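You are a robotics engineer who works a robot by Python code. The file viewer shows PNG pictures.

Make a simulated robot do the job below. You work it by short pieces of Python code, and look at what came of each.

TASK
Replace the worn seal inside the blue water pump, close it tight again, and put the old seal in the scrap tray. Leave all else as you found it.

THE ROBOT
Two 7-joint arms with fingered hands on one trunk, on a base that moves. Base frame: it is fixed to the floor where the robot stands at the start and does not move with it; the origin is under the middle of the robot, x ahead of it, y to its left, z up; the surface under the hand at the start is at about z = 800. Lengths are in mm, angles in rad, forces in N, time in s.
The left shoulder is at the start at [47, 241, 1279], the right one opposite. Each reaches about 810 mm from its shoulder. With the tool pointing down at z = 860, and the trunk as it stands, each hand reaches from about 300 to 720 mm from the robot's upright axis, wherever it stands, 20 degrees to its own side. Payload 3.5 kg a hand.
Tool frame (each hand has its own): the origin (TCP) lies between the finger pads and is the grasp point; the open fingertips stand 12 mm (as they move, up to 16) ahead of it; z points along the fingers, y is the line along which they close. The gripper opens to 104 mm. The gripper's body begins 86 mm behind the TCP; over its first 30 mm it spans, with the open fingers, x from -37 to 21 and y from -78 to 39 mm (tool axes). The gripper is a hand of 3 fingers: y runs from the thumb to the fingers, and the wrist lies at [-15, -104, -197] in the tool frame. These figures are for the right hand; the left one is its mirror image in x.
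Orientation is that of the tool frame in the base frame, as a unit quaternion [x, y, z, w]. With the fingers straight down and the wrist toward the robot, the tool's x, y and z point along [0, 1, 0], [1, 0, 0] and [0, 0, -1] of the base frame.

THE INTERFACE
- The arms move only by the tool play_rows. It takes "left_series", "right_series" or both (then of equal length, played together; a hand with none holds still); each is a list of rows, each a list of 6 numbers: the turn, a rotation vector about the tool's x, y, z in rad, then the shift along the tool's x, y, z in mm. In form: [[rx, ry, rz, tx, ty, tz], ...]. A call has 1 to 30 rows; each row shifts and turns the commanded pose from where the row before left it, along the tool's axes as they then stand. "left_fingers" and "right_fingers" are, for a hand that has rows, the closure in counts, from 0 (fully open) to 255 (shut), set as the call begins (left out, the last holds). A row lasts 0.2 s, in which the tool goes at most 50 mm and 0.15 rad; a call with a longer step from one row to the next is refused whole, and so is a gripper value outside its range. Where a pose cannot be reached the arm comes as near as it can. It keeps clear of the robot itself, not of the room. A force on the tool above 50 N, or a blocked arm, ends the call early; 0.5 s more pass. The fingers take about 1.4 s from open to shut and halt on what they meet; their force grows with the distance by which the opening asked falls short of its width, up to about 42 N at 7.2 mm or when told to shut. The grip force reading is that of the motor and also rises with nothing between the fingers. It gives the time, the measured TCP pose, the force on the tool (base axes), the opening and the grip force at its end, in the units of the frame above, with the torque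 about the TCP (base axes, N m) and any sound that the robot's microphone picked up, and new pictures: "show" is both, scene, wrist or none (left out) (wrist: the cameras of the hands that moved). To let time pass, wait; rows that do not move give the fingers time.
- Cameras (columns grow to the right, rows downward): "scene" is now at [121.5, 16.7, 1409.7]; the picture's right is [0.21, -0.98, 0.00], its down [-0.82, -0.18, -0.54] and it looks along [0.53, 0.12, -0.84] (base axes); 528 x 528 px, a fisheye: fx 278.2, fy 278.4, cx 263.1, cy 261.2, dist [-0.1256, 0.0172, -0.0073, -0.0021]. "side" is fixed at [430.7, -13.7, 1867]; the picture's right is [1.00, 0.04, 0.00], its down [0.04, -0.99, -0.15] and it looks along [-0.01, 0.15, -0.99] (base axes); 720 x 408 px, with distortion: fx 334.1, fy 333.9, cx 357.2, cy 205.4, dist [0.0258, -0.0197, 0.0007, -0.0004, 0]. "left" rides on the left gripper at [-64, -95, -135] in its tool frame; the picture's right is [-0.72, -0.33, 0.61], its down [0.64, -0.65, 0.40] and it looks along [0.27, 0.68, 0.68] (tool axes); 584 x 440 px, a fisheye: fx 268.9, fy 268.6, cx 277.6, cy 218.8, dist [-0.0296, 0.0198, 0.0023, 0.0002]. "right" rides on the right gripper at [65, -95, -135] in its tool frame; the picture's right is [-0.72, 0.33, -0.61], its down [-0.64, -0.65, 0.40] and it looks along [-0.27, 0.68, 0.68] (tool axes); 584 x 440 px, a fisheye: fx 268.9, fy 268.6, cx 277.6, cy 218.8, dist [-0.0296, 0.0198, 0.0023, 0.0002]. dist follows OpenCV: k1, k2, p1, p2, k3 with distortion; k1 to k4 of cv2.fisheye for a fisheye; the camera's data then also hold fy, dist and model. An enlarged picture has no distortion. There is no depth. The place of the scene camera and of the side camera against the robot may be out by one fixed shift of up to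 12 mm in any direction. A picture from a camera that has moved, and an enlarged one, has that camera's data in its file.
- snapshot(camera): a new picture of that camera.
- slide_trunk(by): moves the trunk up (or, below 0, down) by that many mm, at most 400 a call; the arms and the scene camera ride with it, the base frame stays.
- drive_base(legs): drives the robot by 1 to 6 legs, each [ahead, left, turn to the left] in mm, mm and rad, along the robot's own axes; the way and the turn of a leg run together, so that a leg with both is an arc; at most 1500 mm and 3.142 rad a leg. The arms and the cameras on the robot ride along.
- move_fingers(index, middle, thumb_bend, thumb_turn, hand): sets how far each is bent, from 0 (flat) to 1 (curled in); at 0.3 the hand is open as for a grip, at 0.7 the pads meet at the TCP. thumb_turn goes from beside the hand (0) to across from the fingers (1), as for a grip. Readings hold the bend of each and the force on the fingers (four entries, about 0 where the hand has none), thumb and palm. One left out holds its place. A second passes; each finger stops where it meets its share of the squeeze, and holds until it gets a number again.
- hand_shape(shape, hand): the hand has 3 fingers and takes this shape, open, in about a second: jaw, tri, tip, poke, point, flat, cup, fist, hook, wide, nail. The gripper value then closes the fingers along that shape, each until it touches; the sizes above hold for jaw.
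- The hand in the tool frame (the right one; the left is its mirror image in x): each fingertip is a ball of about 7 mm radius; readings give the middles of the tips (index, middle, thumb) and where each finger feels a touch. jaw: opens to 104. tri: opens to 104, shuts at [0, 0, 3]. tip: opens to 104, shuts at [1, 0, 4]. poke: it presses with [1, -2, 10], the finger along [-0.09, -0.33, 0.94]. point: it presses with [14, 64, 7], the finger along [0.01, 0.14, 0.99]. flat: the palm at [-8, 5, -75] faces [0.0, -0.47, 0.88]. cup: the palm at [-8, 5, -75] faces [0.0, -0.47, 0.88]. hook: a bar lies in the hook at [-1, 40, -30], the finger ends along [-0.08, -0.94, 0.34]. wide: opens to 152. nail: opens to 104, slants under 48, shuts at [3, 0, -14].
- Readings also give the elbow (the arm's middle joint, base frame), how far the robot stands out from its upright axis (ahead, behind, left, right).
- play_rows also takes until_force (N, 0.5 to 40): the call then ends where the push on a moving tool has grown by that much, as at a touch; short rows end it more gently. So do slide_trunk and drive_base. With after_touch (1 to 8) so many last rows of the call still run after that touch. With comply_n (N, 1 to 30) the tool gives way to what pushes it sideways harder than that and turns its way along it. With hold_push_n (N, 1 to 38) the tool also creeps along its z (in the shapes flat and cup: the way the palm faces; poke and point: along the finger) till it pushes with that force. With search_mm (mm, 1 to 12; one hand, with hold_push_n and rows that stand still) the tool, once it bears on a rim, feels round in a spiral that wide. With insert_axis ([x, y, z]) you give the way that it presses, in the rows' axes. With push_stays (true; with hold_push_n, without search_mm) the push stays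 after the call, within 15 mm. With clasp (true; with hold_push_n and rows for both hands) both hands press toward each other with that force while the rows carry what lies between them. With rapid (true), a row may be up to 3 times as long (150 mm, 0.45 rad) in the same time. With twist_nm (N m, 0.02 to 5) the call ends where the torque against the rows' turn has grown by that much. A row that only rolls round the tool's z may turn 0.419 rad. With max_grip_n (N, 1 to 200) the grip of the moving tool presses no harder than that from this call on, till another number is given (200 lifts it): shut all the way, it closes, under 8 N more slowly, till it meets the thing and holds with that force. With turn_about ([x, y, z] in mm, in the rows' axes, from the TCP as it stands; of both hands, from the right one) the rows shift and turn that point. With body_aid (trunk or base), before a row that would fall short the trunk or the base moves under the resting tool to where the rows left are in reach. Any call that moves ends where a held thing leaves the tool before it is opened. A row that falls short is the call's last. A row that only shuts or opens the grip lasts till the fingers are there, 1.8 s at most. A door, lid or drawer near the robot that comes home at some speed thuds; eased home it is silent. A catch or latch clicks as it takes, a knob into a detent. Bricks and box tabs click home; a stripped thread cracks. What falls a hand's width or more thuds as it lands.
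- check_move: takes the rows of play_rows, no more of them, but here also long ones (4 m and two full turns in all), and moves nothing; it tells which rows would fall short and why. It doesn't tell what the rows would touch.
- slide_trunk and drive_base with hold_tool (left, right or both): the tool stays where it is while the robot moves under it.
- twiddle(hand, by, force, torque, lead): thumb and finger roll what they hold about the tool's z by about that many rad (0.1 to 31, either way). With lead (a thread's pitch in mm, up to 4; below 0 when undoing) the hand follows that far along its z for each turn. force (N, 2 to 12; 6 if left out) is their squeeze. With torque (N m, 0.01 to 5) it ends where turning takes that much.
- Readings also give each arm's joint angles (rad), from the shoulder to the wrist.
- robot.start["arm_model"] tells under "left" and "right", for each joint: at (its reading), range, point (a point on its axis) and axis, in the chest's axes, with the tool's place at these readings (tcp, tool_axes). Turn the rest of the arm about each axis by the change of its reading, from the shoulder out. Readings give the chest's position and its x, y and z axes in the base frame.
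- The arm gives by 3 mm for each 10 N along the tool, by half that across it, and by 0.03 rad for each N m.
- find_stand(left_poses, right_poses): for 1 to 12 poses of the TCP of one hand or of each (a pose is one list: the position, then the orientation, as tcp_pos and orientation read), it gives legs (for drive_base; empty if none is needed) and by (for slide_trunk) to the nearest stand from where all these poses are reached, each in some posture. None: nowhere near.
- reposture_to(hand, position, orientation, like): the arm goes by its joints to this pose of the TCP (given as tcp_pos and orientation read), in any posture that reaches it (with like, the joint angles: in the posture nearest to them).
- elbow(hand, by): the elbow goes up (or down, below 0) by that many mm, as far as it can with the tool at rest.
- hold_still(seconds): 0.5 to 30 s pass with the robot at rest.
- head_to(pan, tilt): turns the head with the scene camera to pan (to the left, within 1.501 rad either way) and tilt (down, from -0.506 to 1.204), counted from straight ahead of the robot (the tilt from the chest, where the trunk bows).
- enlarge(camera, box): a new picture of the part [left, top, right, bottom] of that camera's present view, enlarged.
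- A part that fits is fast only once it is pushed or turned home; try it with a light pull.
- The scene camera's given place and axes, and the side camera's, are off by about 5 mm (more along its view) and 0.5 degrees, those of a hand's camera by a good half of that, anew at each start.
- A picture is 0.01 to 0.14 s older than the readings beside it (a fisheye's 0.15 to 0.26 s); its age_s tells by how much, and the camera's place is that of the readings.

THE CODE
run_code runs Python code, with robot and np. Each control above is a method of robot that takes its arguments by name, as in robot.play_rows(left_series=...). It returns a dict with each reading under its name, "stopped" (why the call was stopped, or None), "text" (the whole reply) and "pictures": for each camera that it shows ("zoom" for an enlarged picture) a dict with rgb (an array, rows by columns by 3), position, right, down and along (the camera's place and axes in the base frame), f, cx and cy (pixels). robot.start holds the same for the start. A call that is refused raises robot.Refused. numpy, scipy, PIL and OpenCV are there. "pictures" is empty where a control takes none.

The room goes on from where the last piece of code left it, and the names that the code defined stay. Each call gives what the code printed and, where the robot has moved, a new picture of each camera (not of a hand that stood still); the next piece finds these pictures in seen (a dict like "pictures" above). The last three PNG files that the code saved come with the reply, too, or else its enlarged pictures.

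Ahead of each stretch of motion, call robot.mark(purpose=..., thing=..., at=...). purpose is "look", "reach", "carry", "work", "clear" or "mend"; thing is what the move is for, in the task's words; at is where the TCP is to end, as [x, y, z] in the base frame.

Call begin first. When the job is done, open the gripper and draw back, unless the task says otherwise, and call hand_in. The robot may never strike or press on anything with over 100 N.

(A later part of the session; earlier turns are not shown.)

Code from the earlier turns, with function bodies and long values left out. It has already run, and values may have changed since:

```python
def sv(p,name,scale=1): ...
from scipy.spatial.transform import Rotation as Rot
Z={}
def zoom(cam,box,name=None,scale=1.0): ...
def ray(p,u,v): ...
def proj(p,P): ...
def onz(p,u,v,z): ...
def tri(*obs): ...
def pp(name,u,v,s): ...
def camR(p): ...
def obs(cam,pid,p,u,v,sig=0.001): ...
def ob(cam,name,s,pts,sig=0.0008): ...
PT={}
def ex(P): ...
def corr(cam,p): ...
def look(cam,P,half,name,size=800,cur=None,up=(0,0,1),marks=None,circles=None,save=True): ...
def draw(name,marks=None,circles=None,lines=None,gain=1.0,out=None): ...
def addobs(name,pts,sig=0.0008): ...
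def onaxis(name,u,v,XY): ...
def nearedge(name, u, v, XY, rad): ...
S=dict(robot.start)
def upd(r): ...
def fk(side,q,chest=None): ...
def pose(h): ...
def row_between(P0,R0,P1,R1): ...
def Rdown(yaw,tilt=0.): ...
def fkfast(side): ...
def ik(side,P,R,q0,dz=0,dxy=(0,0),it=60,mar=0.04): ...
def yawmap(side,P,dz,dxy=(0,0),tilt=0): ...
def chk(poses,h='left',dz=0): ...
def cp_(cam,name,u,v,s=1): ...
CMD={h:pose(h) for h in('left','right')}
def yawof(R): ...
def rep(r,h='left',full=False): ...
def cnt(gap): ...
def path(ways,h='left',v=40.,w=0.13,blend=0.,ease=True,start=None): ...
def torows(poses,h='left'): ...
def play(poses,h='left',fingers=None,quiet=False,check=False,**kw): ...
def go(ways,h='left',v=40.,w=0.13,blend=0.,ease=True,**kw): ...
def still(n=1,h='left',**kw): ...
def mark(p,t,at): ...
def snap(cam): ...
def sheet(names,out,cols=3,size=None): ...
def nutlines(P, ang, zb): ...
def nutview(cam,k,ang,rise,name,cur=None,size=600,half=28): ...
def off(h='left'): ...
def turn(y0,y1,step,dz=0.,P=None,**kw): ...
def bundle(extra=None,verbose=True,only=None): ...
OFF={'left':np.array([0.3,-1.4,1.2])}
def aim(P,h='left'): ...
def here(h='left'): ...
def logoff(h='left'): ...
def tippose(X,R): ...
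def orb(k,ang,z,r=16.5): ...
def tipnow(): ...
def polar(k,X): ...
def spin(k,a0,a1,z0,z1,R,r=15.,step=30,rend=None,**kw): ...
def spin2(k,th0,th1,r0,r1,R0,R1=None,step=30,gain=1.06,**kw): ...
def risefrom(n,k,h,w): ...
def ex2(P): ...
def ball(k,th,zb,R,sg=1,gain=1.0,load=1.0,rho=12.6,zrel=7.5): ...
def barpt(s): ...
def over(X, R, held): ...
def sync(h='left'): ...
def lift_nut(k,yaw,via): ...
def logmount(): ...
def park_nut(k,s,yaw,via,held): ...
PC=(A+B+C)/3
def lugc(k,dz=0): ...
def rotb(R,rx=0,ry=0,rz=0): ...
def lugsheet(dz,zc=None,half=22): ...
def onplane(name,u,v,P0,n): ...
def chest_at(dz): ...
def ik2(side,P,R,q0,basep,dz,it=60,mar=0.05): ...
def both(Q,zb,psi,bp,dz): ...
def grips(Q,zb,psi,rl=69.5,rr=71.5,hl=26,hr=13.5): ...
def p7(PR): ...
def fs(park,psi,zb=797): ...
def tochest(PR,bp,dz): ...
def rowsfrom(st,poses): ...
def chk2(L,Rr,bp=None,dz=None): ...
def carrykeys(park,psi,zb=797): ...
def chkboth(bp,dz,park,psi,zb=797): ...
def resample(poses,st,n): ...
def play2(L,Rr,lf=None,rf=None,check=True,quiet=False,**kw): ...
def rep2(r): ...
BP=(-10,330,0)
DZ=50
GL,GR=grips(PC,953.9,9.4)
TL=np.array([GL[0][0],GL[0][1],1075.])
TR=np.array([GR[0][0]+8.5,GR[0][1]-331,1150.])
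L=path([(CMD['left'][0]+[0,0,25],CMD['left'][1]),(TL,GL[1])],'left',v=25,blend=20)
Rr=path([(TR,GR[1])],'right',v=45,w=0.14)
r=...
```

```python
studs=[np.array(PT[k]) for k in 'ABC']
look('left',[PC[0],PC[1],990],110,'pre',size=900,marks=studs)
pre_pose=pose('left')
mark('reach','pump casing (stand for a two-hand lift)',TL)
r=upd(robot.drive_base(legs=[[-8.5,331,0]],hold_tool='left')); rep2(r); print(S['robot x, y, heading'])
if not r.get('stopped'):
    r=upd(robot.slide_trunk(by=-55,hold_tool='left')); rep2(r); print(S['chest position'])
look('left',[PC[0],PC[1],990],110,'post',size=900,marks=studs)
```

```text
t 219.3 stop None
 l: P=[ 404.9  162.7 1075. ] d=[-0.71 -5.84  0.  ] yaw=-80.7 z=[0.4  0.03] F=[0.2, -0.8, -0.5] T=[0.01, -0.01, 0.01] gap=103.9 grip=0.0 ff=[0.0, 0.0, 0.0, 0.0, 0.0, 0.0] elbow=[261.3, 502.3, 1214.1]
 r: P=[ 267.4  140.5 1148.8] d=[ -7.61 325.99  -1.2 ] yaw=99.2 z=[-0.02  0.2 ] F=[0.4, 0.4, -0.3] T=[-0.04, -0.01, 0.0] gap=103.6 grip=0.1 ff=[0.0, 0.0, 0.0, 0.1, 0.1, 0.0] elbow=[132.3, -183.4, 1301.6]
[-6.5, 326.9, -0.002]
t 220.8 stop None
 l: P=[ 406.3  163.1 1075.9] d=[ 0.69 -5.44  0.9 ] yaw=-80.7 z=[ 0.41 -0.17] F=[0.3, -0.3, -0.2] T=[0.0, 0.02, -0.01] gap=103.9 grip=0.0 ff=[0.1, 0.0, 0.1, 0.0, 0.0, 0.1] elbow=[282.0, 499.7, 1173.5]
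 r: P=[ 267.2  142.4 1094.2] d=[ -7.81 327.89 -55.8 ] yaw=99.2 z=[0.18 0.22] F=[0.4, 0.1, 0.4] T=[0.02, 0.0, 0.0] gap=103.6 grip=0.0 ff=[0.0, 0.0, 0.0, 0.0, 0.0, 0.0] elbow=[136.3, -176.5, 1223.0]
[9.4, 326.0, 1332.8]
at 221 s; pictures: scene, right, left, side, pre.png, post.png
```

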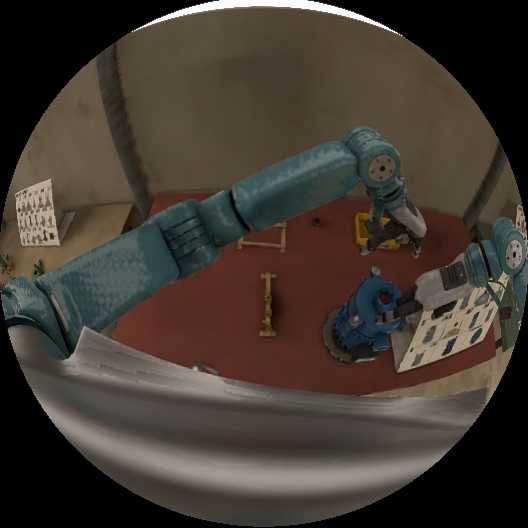

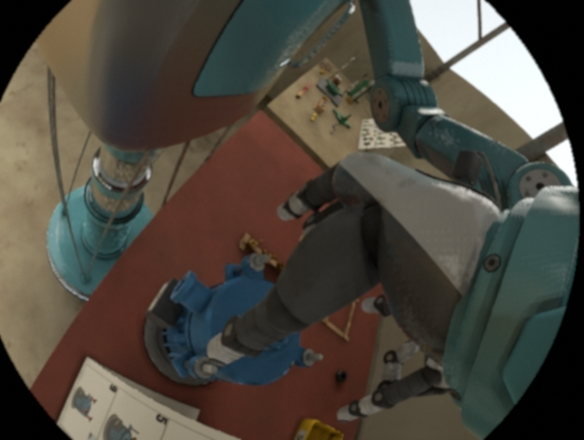

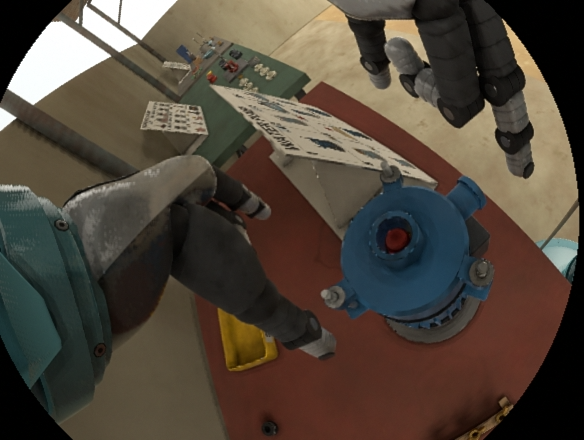

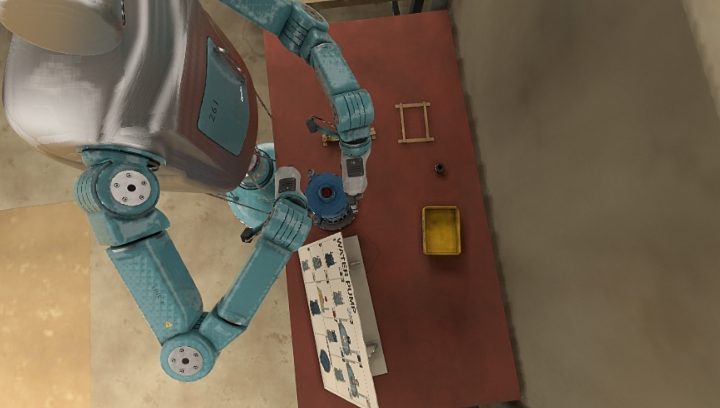

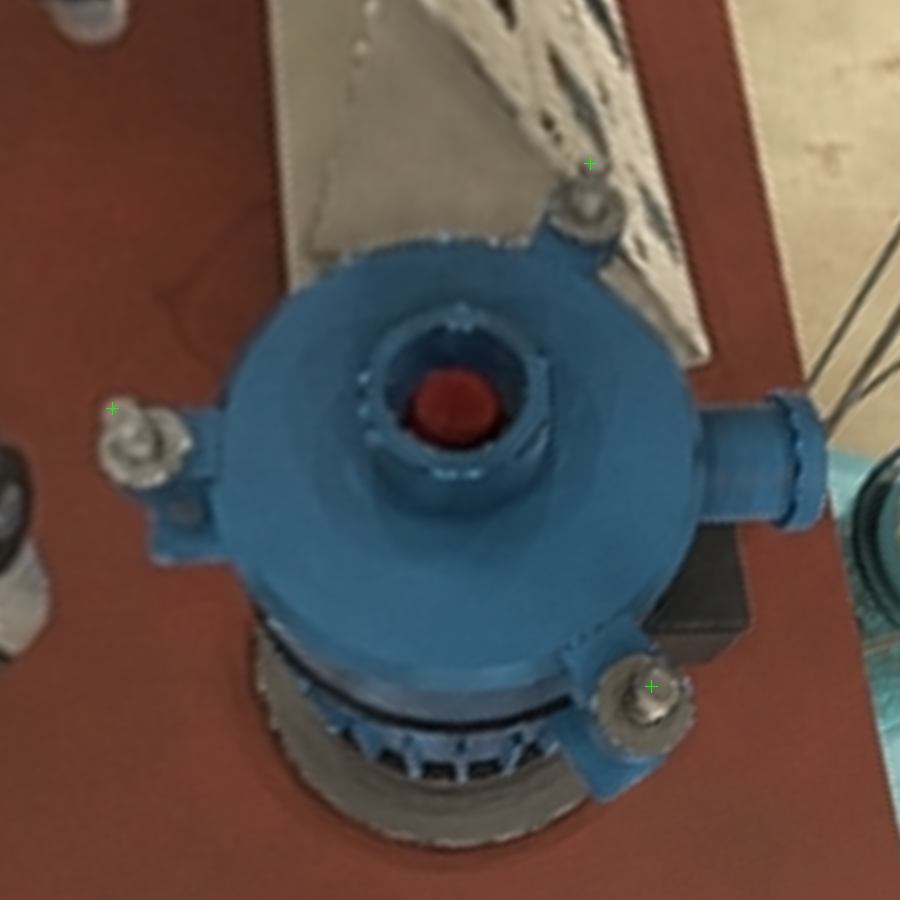

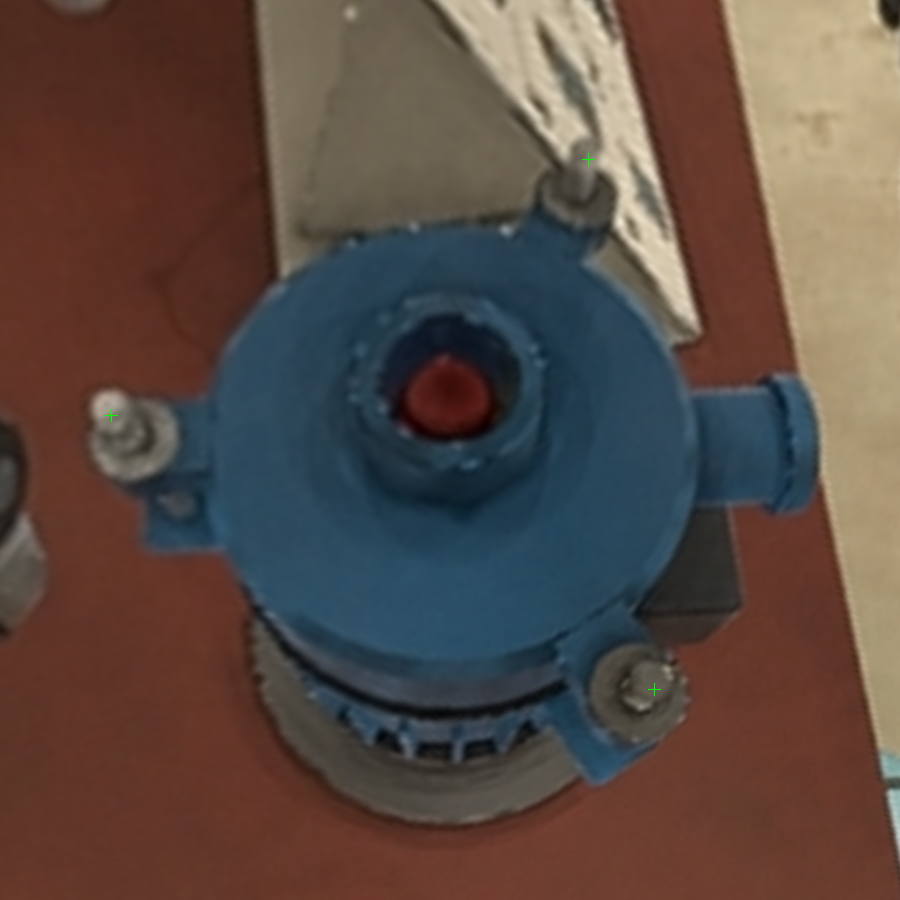

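```python
sync('left'); sync('right')
print(S['left_fingertips'],S['left_bend'],S['right_fingertips'],S['right_bend'])
P,R=pose('right')
tips=[P+R@np.array(t) for t in S['right_fingertips']]
look('left',P+[0,0,30],85,'rh',size=900,marks=tips)
P,R=pose('left')
tips=[P+R@np.array(t) for t in S['left_fingertips']]
look('scene',P+[0,0,30],100,'lh',size=900,marks=tips)
look('right',P+[0,0,30],100,'lh2',size=900,marks=tips)
```

```text
[[-0.3, 59.0, 1.7], [9.2, -3.7, -46.6], [-0.4, -59.4, 1.5]] [0.3, 0.93, 0.3, 0.97] [[0.7, 57.6, 2.2], [-9.2, -3.7, -47.2], [0.3, -59.0, 1.9]] [0.3, 0.93, 0.3, 0.97]
at 221 s; pictures: rh.png, lh.png, lh2.png
```

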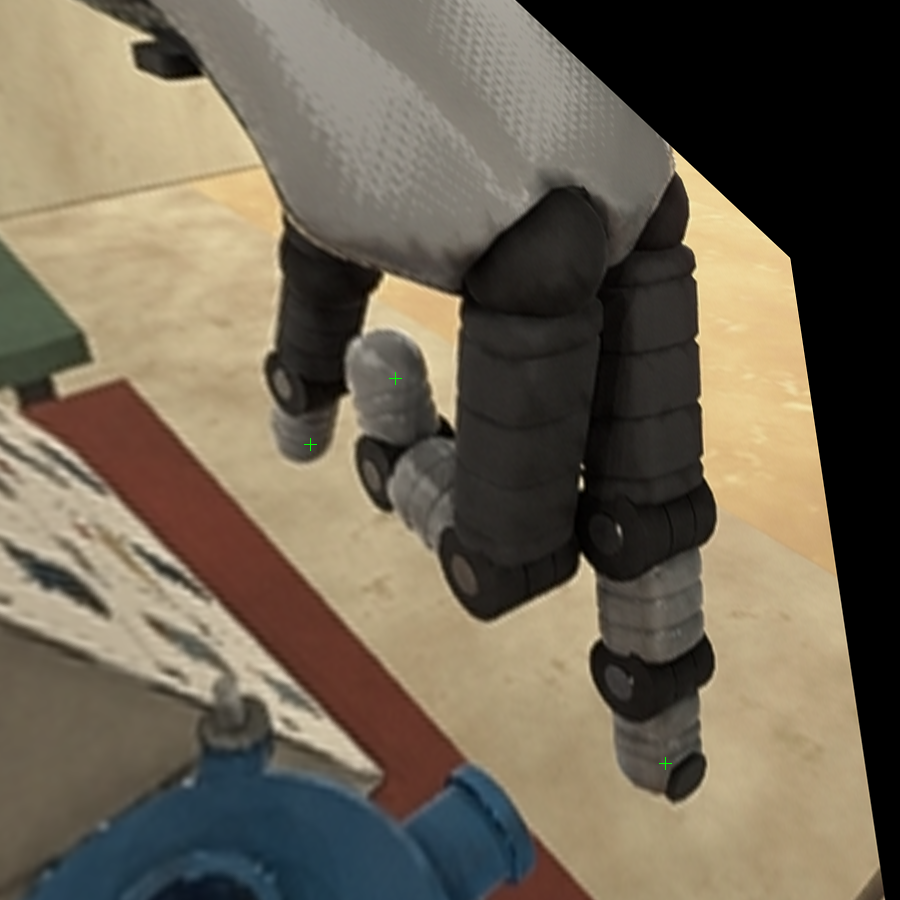

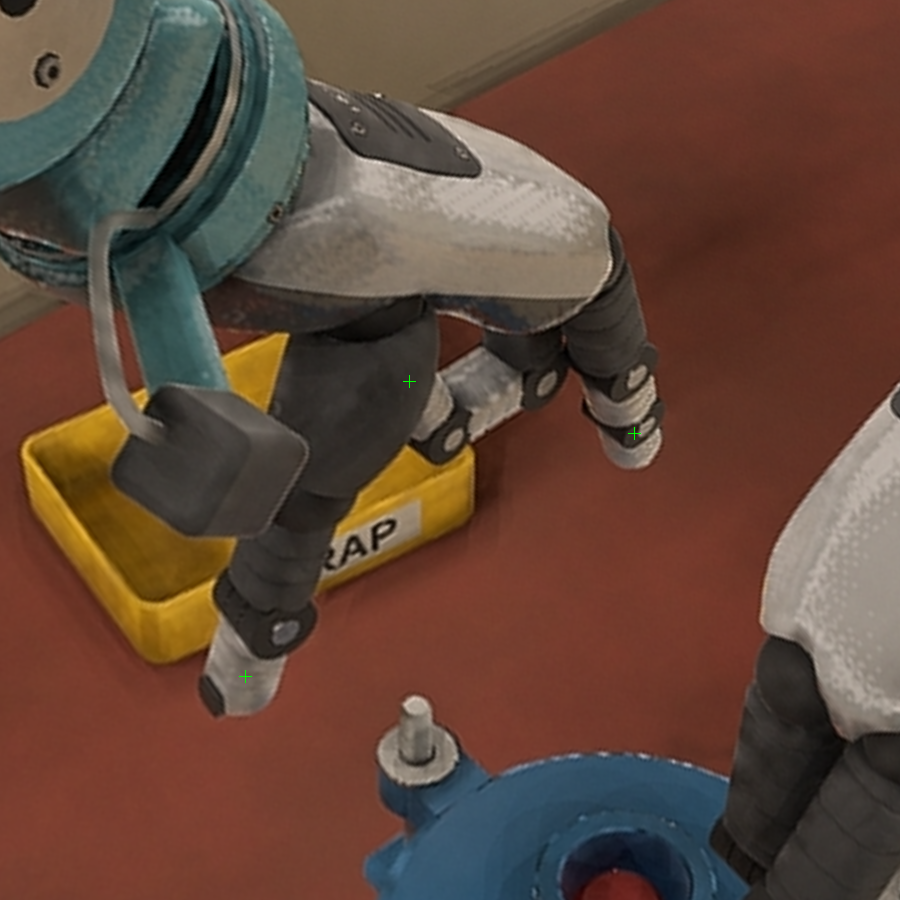

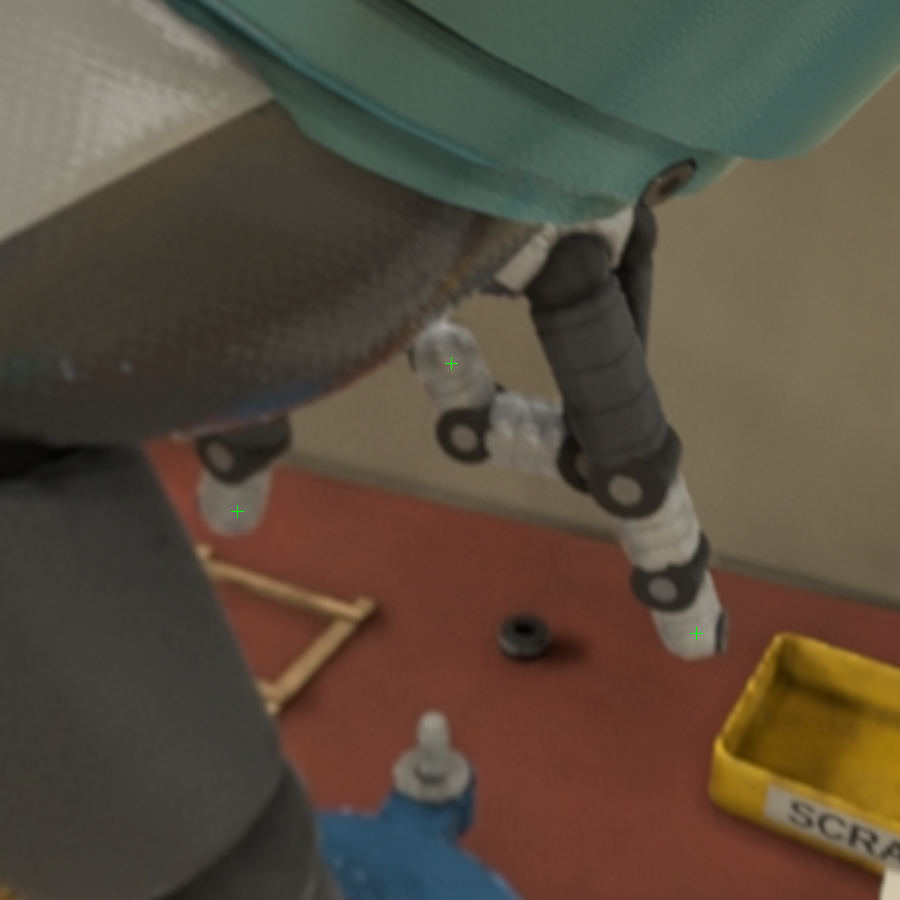

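```python
mark('reach','pump casing (far lug and outlet)',GL[0])
r=upd(robot.move_fingers(index=0.52,middle=0.36,thumb_bend=0.52,hand='left'))
r=upd(robot.move_fingers(index=0.49,middle=0.37,thumb_bend=0.49,hand='right'))
rep2(r)
print(S['left_fingertips'],S['left_bend'],S['left_shape'],S['right_fingertips'],S['right_bend'])
P,R=pose('right')
tips=[P+R@np.array(t) for t in S['right_fingertips']]
look('left',P+[0,0,30],85,'rh',size=900,marks=tips)
P,R=pose('left')
tips=[P+R@np.array(t) for t in S['left_fingertips']]
look('scene',P+[0,0,30],100,'lh',size=900,marks=tips)
look('right',P+[0,0,30],100,'lh2',size=900,marks=tips)
```

```text
t 223.4 stop None
 l: P=[ 405.8  162.7 1075.4] d=[-0.5 -0.4 -0.5] yaw=-80.7 z=[0.4  0.03] F=[0.5, -0.4, 0.2] T=[0.01, -0.03, -0.01] gap=47.4 grip=0.1 ff=[0.0, 0.0, 0.1, 0.0, 0.0, 0.0] elbow=[282.0, 499.7, 1173.5]
 r: P=[ 267.1  142.3 1093.7] d=[-0.1 -0.1 -0.5] yaw=99.2 z=[0.18 0.22] F=[0.7, 0.0, 0.5] T=[0.03, -0.01, -0.01] gap=56.1 grip=0.1 ff=[0.0, 0.0, 0.0, 0.2, 0.0, 0.0] elbow=[136.3, -176.5, 1223.0]
[[-6.0, 30.1, 4.2], [11.0, 51.8, 3.3], [-5.1, -32.9, 3.3]] [0.53, 0.36, 0.49, 0.98] fingers [[6.0, 34.8, 4.1], [-10.6, 33.5, -4.9], [4.0, -36.3, 3.4]] [0.48, 0.53, 0.49, 0.98]
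at 223 s; pictures: scene, right, left, side, rh.png, lh.png, lh2.png
```

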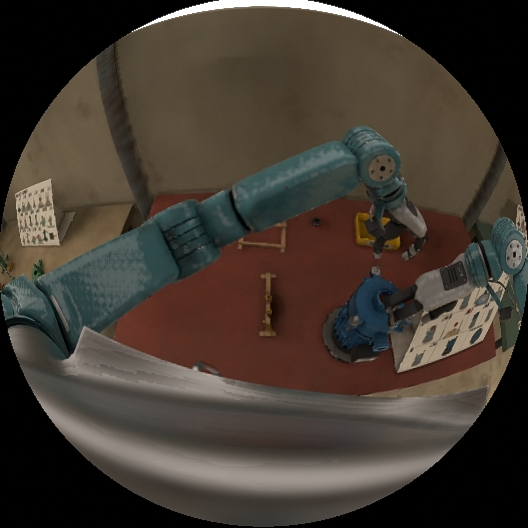

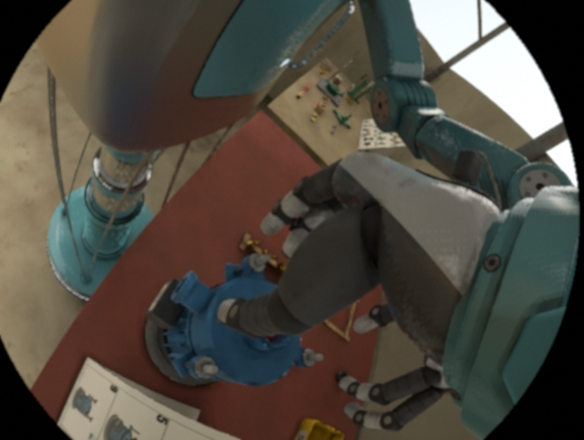

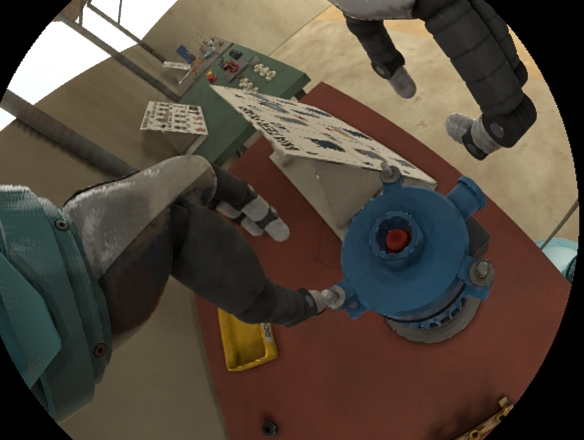

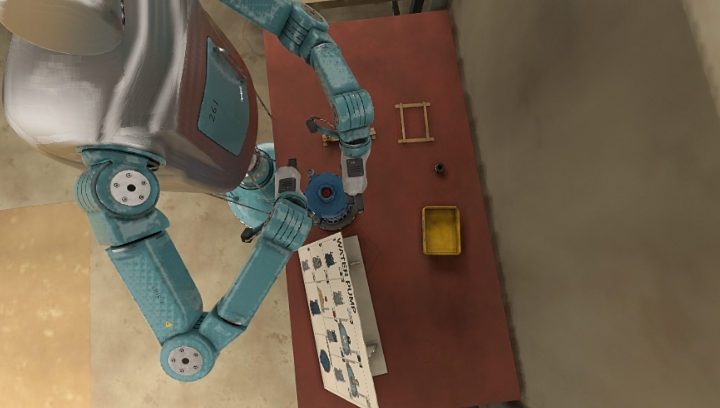

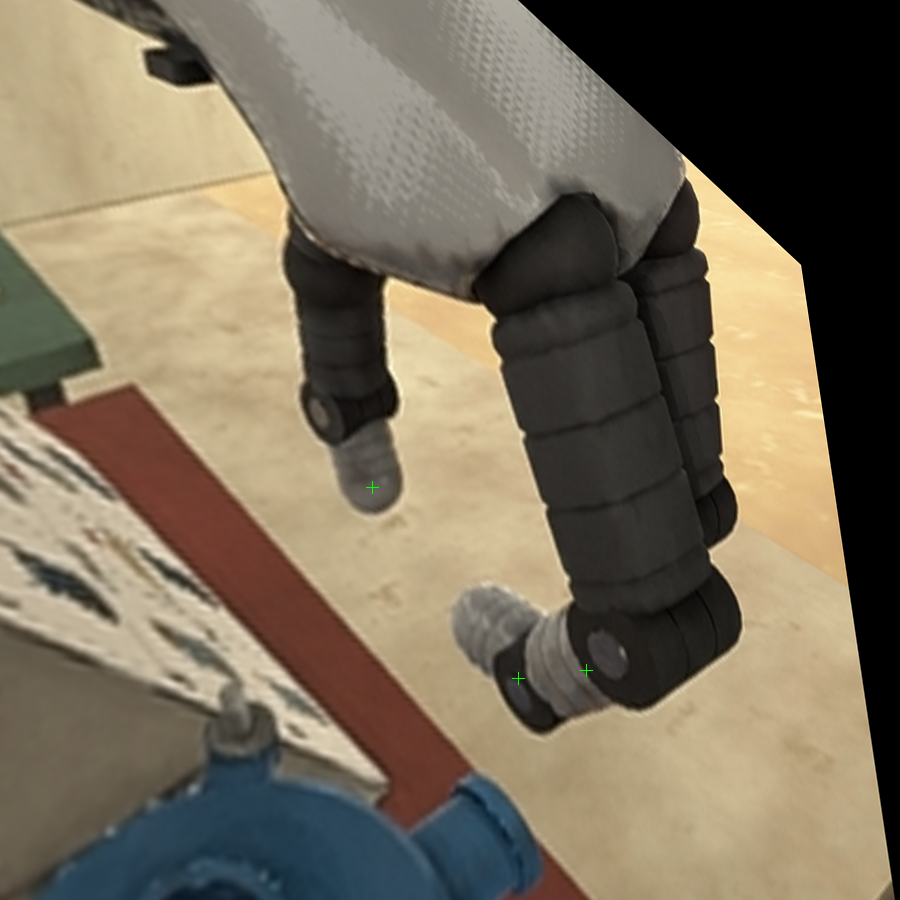

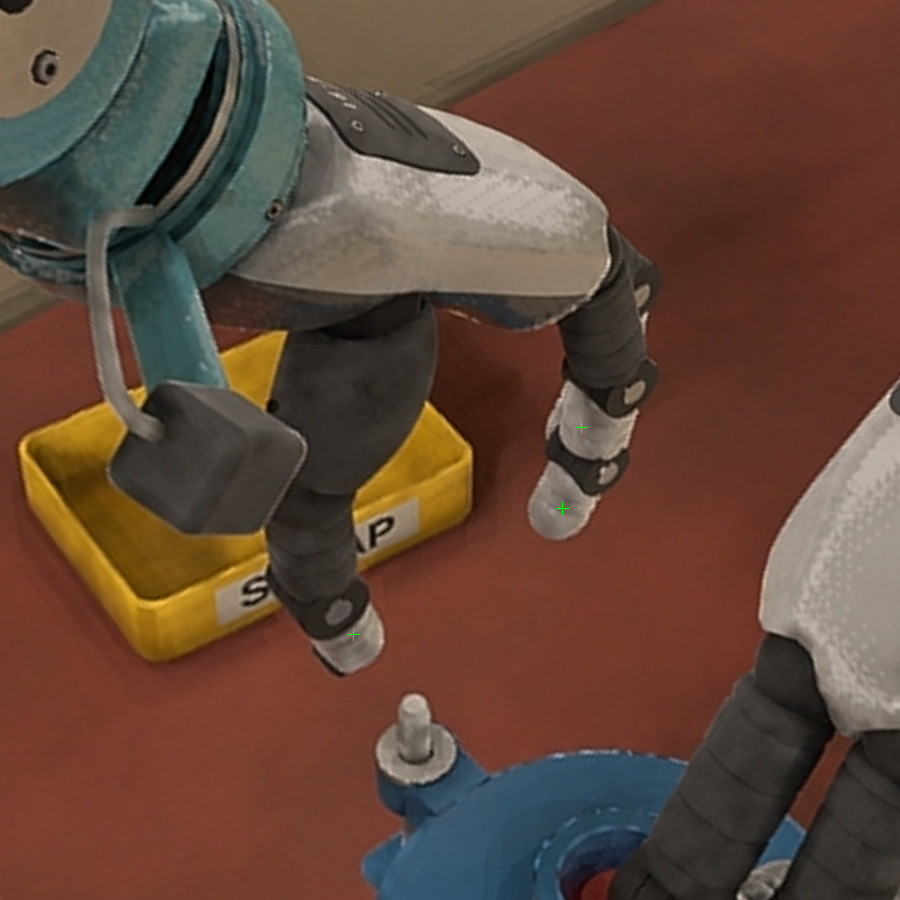

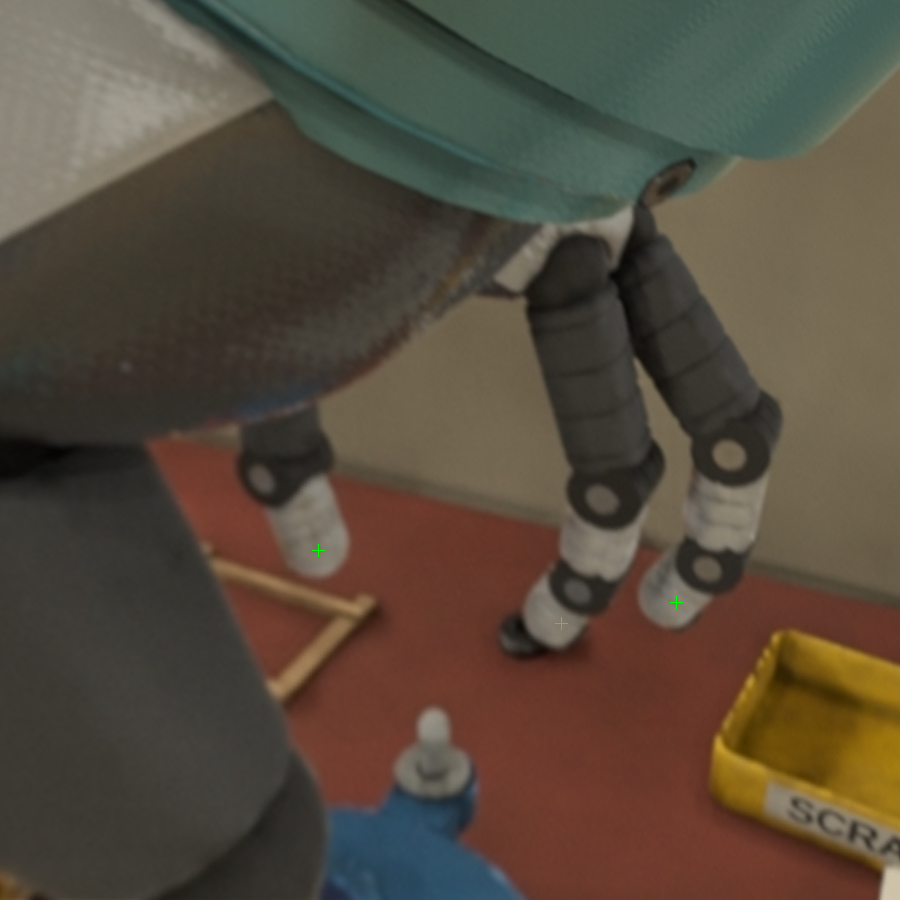

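```python
r=upd(robot.snapshot(camera='left'))
print(S['left_fingertips'],S['left_bend'],S['right_fingertips'],S['right_bend'],S['time_s'])
P,R=pose('right')
tips=[P+R@np.array(t) for t in S['right_fingertips']]
look('left',P+[0,0,30],85,'rh',size=900,marks=tips)
look('scene',P+[0,0,30],85,'rh2',size=900,marks=tips)
```

```text
[[-6.0, 30.1, 4.2], [11.0, 51.8, 3.3], [-5.1, -32.9, 3.3]] [0.53, 0.36, 0.49, 0.98] [[6.0, 34.8, 4.1], [-10.6, 33.5, -4.9], [4.0, -36.3, 3.4]] [0.48, 0.53, 0.49, 0.98] 223.4
at 223 s; pictures: rh.png, rh2.png
```

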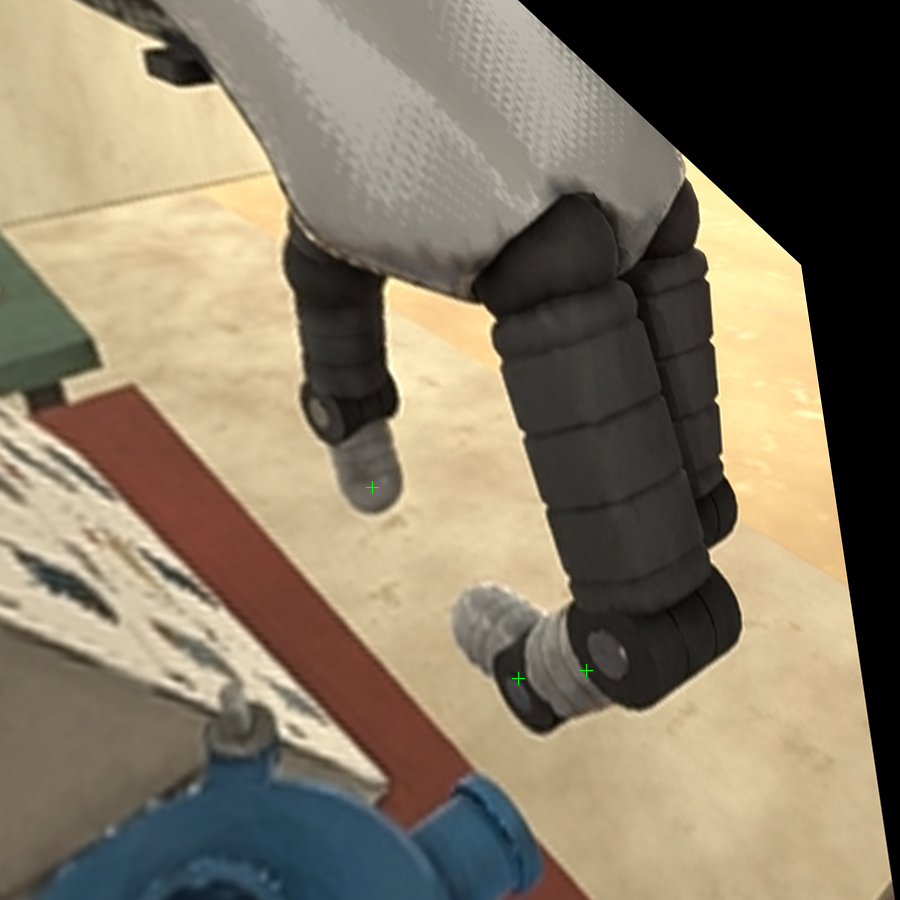

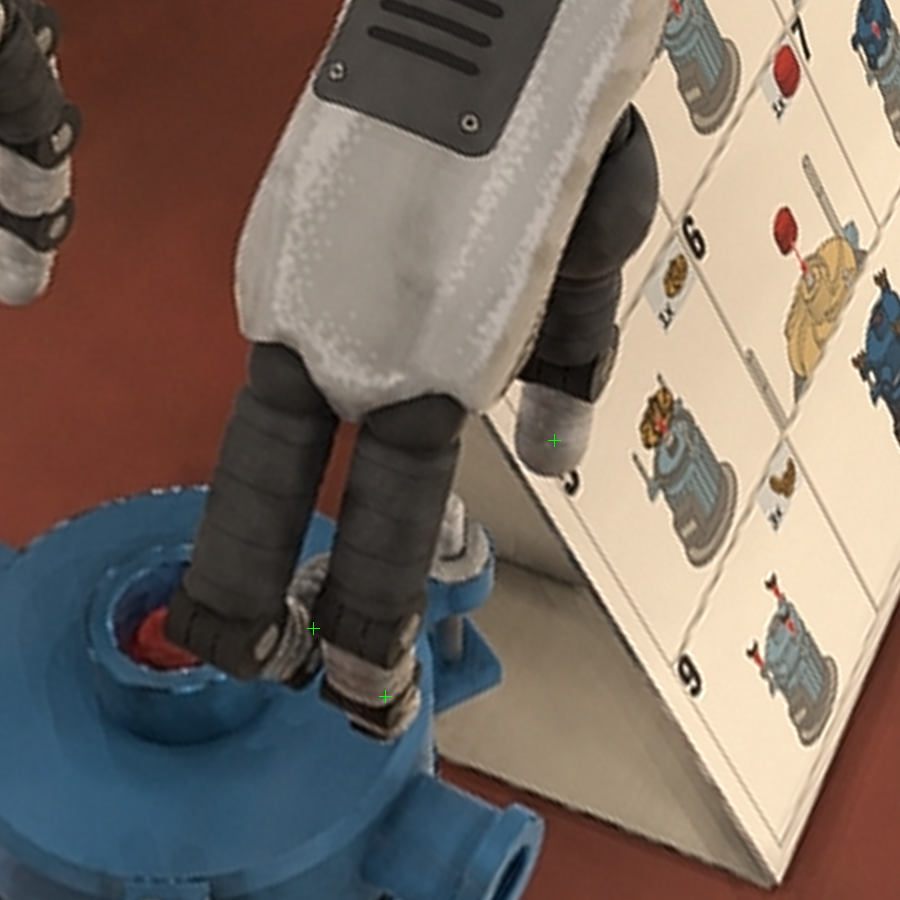

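```python
HL=np.array([-5.5,-1.0,4.0]); HR=np.array([5.0,-0.5,4.0])
def grips(Q,zb,psi,rl=70.5,rr=73.0,hl=22.4,hr=8.8,lean=9.):
    u=np.array([np.cos(np.radians(psi)),np.sin(np.radians(psi)),0]); v=np.array([-u[1],u[0],0]); Q=np.array([Q[0],Q[1],zb])
    RL=Rdown(psi-90); RR=Rot.from_rotvec(-np.radians(lean)*v).as_matrix()@Rdown(psi+90)
    return (Q+u*rl+[0,0,hl]-RL@HL,RL),(Q-u*rr+[0,0,hr]-RR@HR,RR)
for park,psi in (((315,505),15),((325,505),9.4),((335,505),9.4),((335,505),20)):
    G=[grips(*k) for k in carrykeys(park,psi)]
    print(park,psi,' | '.join(x for x in chk2([g[0] for g in G],[g[1] for g in G]).split(' | ') if 'fingertips' not in x)[:500])
GL,GR=grips(PC,953.9,9.4); print(GL[0],GR[0])
g1=grips(PC,953.9+50,9.4)
L=path([g1[0]],'left',v=20); Rr=path([g1[1]],'right',v=20,w=0.06)
mark('reach','pump casing (far lug and outlet)',GL[0])
r=play2(L,Rr,max_grip_n=28)
print(S['left_fingertips'],S['left_bend'],S['right_fingertips'],S['right_bend'])
def tipsw(h):
    P,R=pose(h); return [P+R@np.array(t) for t in S[h+'_fingertips']]
look('left',GR[0]+[0,0,35],70,'a',size=700,marks=tipsw('right'))
look('scene',GR[0]+[0,0,35],70,'b',size=700,marks=tipsw('right'))
look('left',GL[0]+[0,0,30],60,'c',size=700,marks=tipsw('left')+studs)
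look('right',GR[0]+[0,0,30],60,'d',size=700,marks=tipsw('right')+studs)
sheet(['a','b','c','d'],'s1',2)
```

```text
(315, 505) 15 every row is in reach
(325, 505) 9.4 every row is in reach
(335, 505) 9.4 every row is in reach
(335, 505) 20 every row is in reach
[412.19 168.61 980.3 ] [269.2  146.46 967.43]
t 225.0 stop None
 l: P=[ 412.7  170.7 1029.3] d=[ 0.51  2.09 -1.  ] yaw=-80.6 z=[0.38 0.23] F=[-0.3, -1.0, -0.8] T=[-0.02, 0.02, 0.0] gap=47.4 grip=0.0 ff=[0.1, 0.0, 0.1, 0.1, 0.0, 0.1] elbow=[289.1, 521.9, 1182.7]
 r: P=[ 269.5  145.6 1016.7] d=[ 0.3  -0.86 -0.73] yaw=99.7 z=[14.99  2.67] F=[-0.1, 0.4, -0.1] T=[0.01, 0.02, -0.02] gap=55.9 grip=0.1 ff=[0.1, 0.1, 0.0, 0.0, 0.0, 0.0] elbow=[103.1, -178.1, 1210.7]
[[-6.0, 30.1, 4.2], [11.0, 51.8, 3.3], [-5.1, -32.9, 3.3]] [0.53, 0.36, 0.49, 0.98] [[6.0, 34.1, 3.6], [-10.7, 49.9, 4.2], [4.0, -36.3, 3.4]] [0.49, 0.37, 0.47, 0.98]
at 225 s; pictures: scene, right, left, side, s1.png
```

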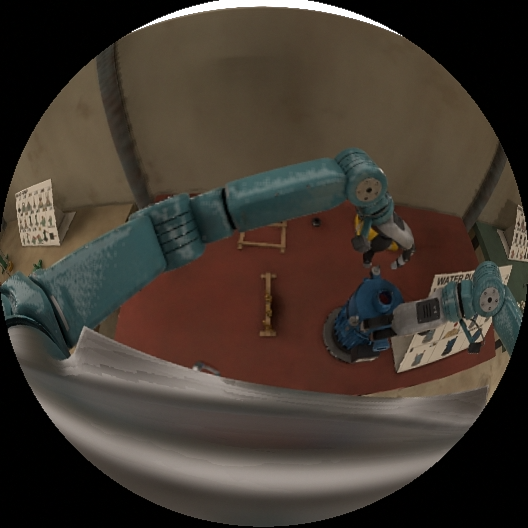

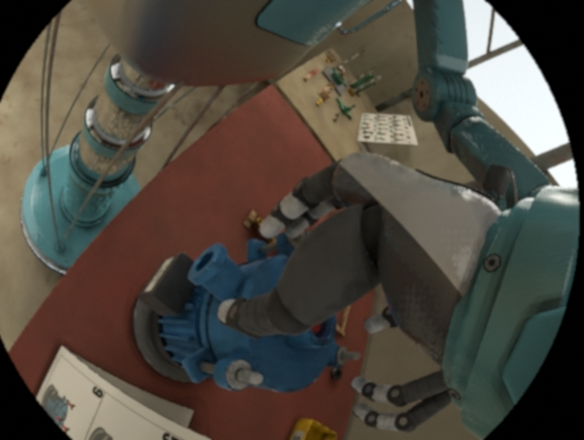

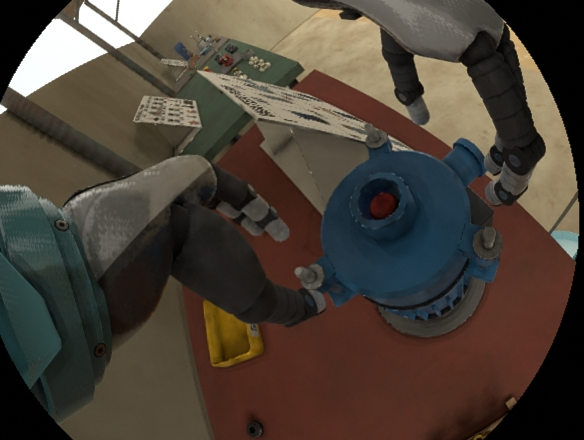

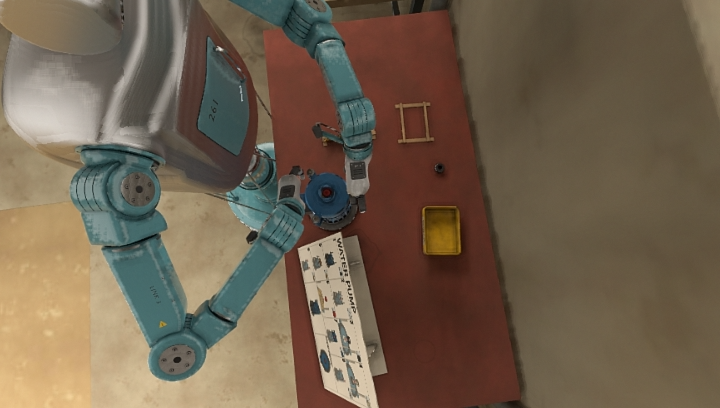

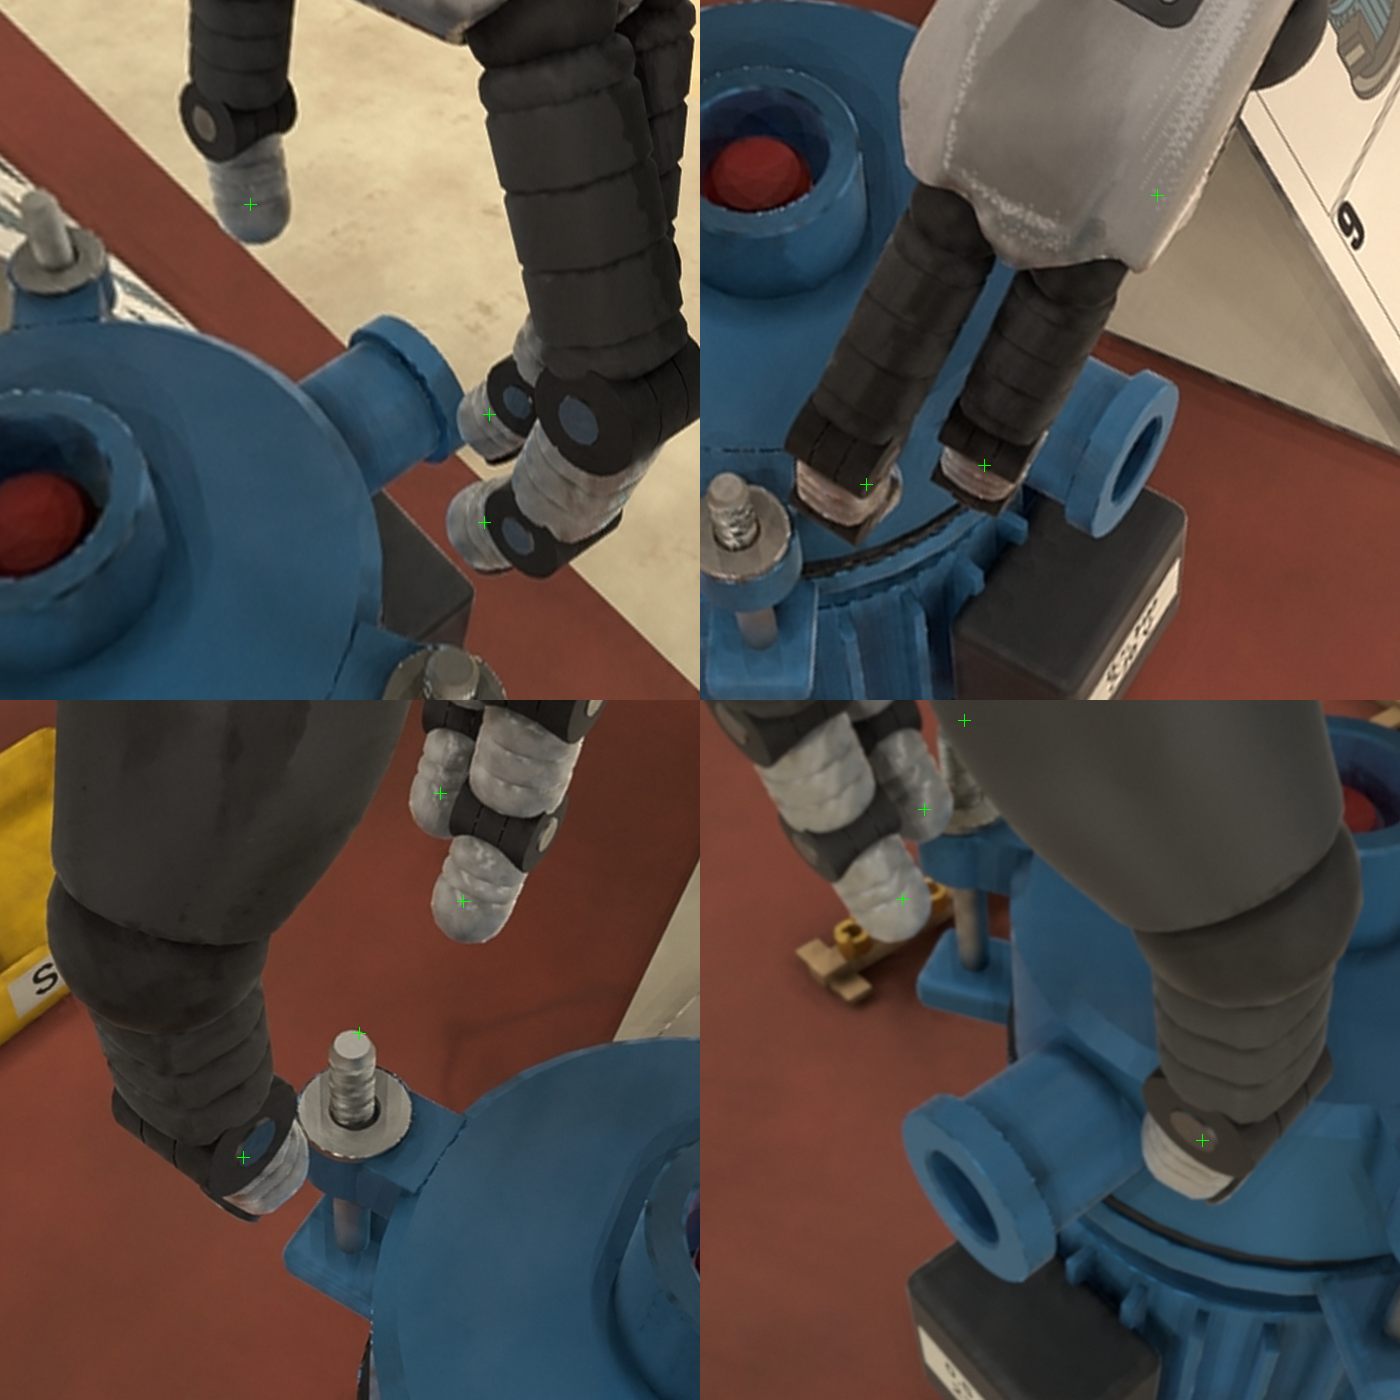

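```python
def ontool(name,u,v,h,xt):
    P,R=pose(h); o,d=ray(Z[name],u,v); o=R.T@(o-P); d=R.T@d; return o+d*(xt-o[0])/d[0]
def cas(X,Q=None,psi=9.4):
    Q=PC if Q is None else Q
    u=np.array([np.cos(np.radians(psi)),np.sin(np.radians(psi))]); d=np.array(X[:2])-np.array(Q[:2]); return np.array([d@u,d@[-u[1],u[0]],X[2]])
for nm,(u,v),xs in (('PIP',(578,418),(-21,-24)),('DIP',(517,532),(-18,-21)),('iDIP',(517,402),(-1,-3)),('thumb',(204,122),(-3,-6))):
    for x in xs:
        t=ontool('a',u,v,'right',x); W=GR[0]+GR[1]@t; c=cas(W)
        print(nm,t,'casing frame',c,'normal dist to lug B',-c[0]*.866-c[1]*.5)
# stud A offset seen by the left camera
print(onz(Z['c'],352,347,1017.6),PT['A'])
print(onz(Z['a'],36,207,1017.6),PT['C'],onz(Z['a'],452,666,1017.6),PT['B'],onz(Z['b'],30,490,1017.6))
```

```text
PIP [-21.    62.61 -42.15] casing frame [ -54.54   63.11 1012.34] normal dist to lug B 15.677121990387874
PIP [-24.    64.   -45.56] casing frame [ -52.11   64.5  1016.19] normal dist to lug B 12.877948290401399
DIP [-18.    59.54 -11.12] casing frame [-52.65  60.04 981.23] normal dist to lug B 15.57491110502946
DIP [-21.    60.99 -15.52] casing frame [-50.37  61.49 986.05] normal dist to lug B 12.879493694497882
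iDIP [ -1.    42.59 -12.62] casing frame [-69.67  43.09 980.05] normal dist to lug B 38.79346602219941
iDIP [ -3.    43.73 -15.03] casing frame [-68.07  44.23 982.74] normal dist to lug B 36.83903285498841
thumb [ -3.   -43.75 -14.95] casing frame [-68.06 -43.25 982.66] normal dist to lug B 80.5674763590018
thumb [ -6.   -39.39 -18.56] casing frame [-65.67 -38.89 986.71] normal dist to lug B 76.30925327860358
[ 408.44  172.16 1017.6 ] [ 409.64  169.18 1017.58]
[ 312.5    93.44 1017.6 ] [ 311.16   88.27 1017.59] [ 290.87  215.44 1017.6 ] [ 290.33  214.12 1017.56] [ 289.4   215.29 1017.6 ]
at 225 s; pictures: none, as the robot has not moved
```

```python
r=upd(robot.move_fingers(middle=0.43,hand='right'))
L=path([GL],'left',v=8); Rr=path([GR],'right',v=8)
r=play2(L,Rr,until_force=5)
print(S['left_fingertips'],S['left_bend'],S['right_fingertips'],S['right_bend'])
def four(dz=0,Q=None,psi=9.4,zb=953.9):
    gl,gr=grips(PC if Q is None else Q,zb+dz,psi)
    look('scene',gl[0]+[0,0,10],50,'a',size=700,marks=tipsw('left'))
    look('scene',gr[0]+[0,0,10],55,'b',size=700,marks=tipsw('right'))
    look('left',gl[0]+[0,0,10],45,'c',size=700,marks=tipsw('left')+studs)
    look('right',gr[0]+[0,0,10],50,'d',size=700,marks=tipsw('right')+studs)
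    sheet(['a','b','c','d'],'s1',2)
four()
print([cas(t) for t in tipsw('left')],[cas(t) for t in tipsw('right')])
```

```text
t 228.7 stop None
 l: P=[412.3 168.5 978.4] d=[ 0.11 -0.11 -1.9 ] yaw=-80.7 z=[0.18 0.22] F=[0.3, -0.7, -0.3] T=[-0.02, 0.05, 0.01] gap=47.4 grip=0.0 ff=[0.0, 0.0, 0.1, 0.0, 0.0, 0.0] elbow=[298.1, 531.5, 1199.9]
 r: P=[269.2 145.6 966.8] d=[-0.   -0.86 -0.63] yaw=99.7 z=[14.99  2.67] F=[-0.1, 0.3, 0.7] T=[0.04, 0.01, -0.04] gap=55.9 grip=0.1 ff=[0.0, 0.0, 0.1, 0.0, 0.0, 0.0] elbow=[91.9, -174.1, 1189.4]
[[-6.0, 30.1, 4.2], [11.2, 51.4, 4.6], [-5.1, -32.9, 3.3]] [0.53, 0.36, 0.49, 0.98] [[6.0, 34.1, 3.6], [-11.6, 41.6, 3.3], [4.0, -36.3, 3.4]] [0.49, 0.43, 0.47, 0.98]
[array([ 70.04, -31.21, 974.13]), array([ 87.2 , -52.54, 973.73]), array([ 71.06,  31.79, 975.15])] [array([-74.37,  33.73, 962.37]), array([-57.06,  41.31, 965.35]), array([-72.09, -36.66, 962.79])]
at 229 s; pictures: scene, right, left, side, s1.png
```

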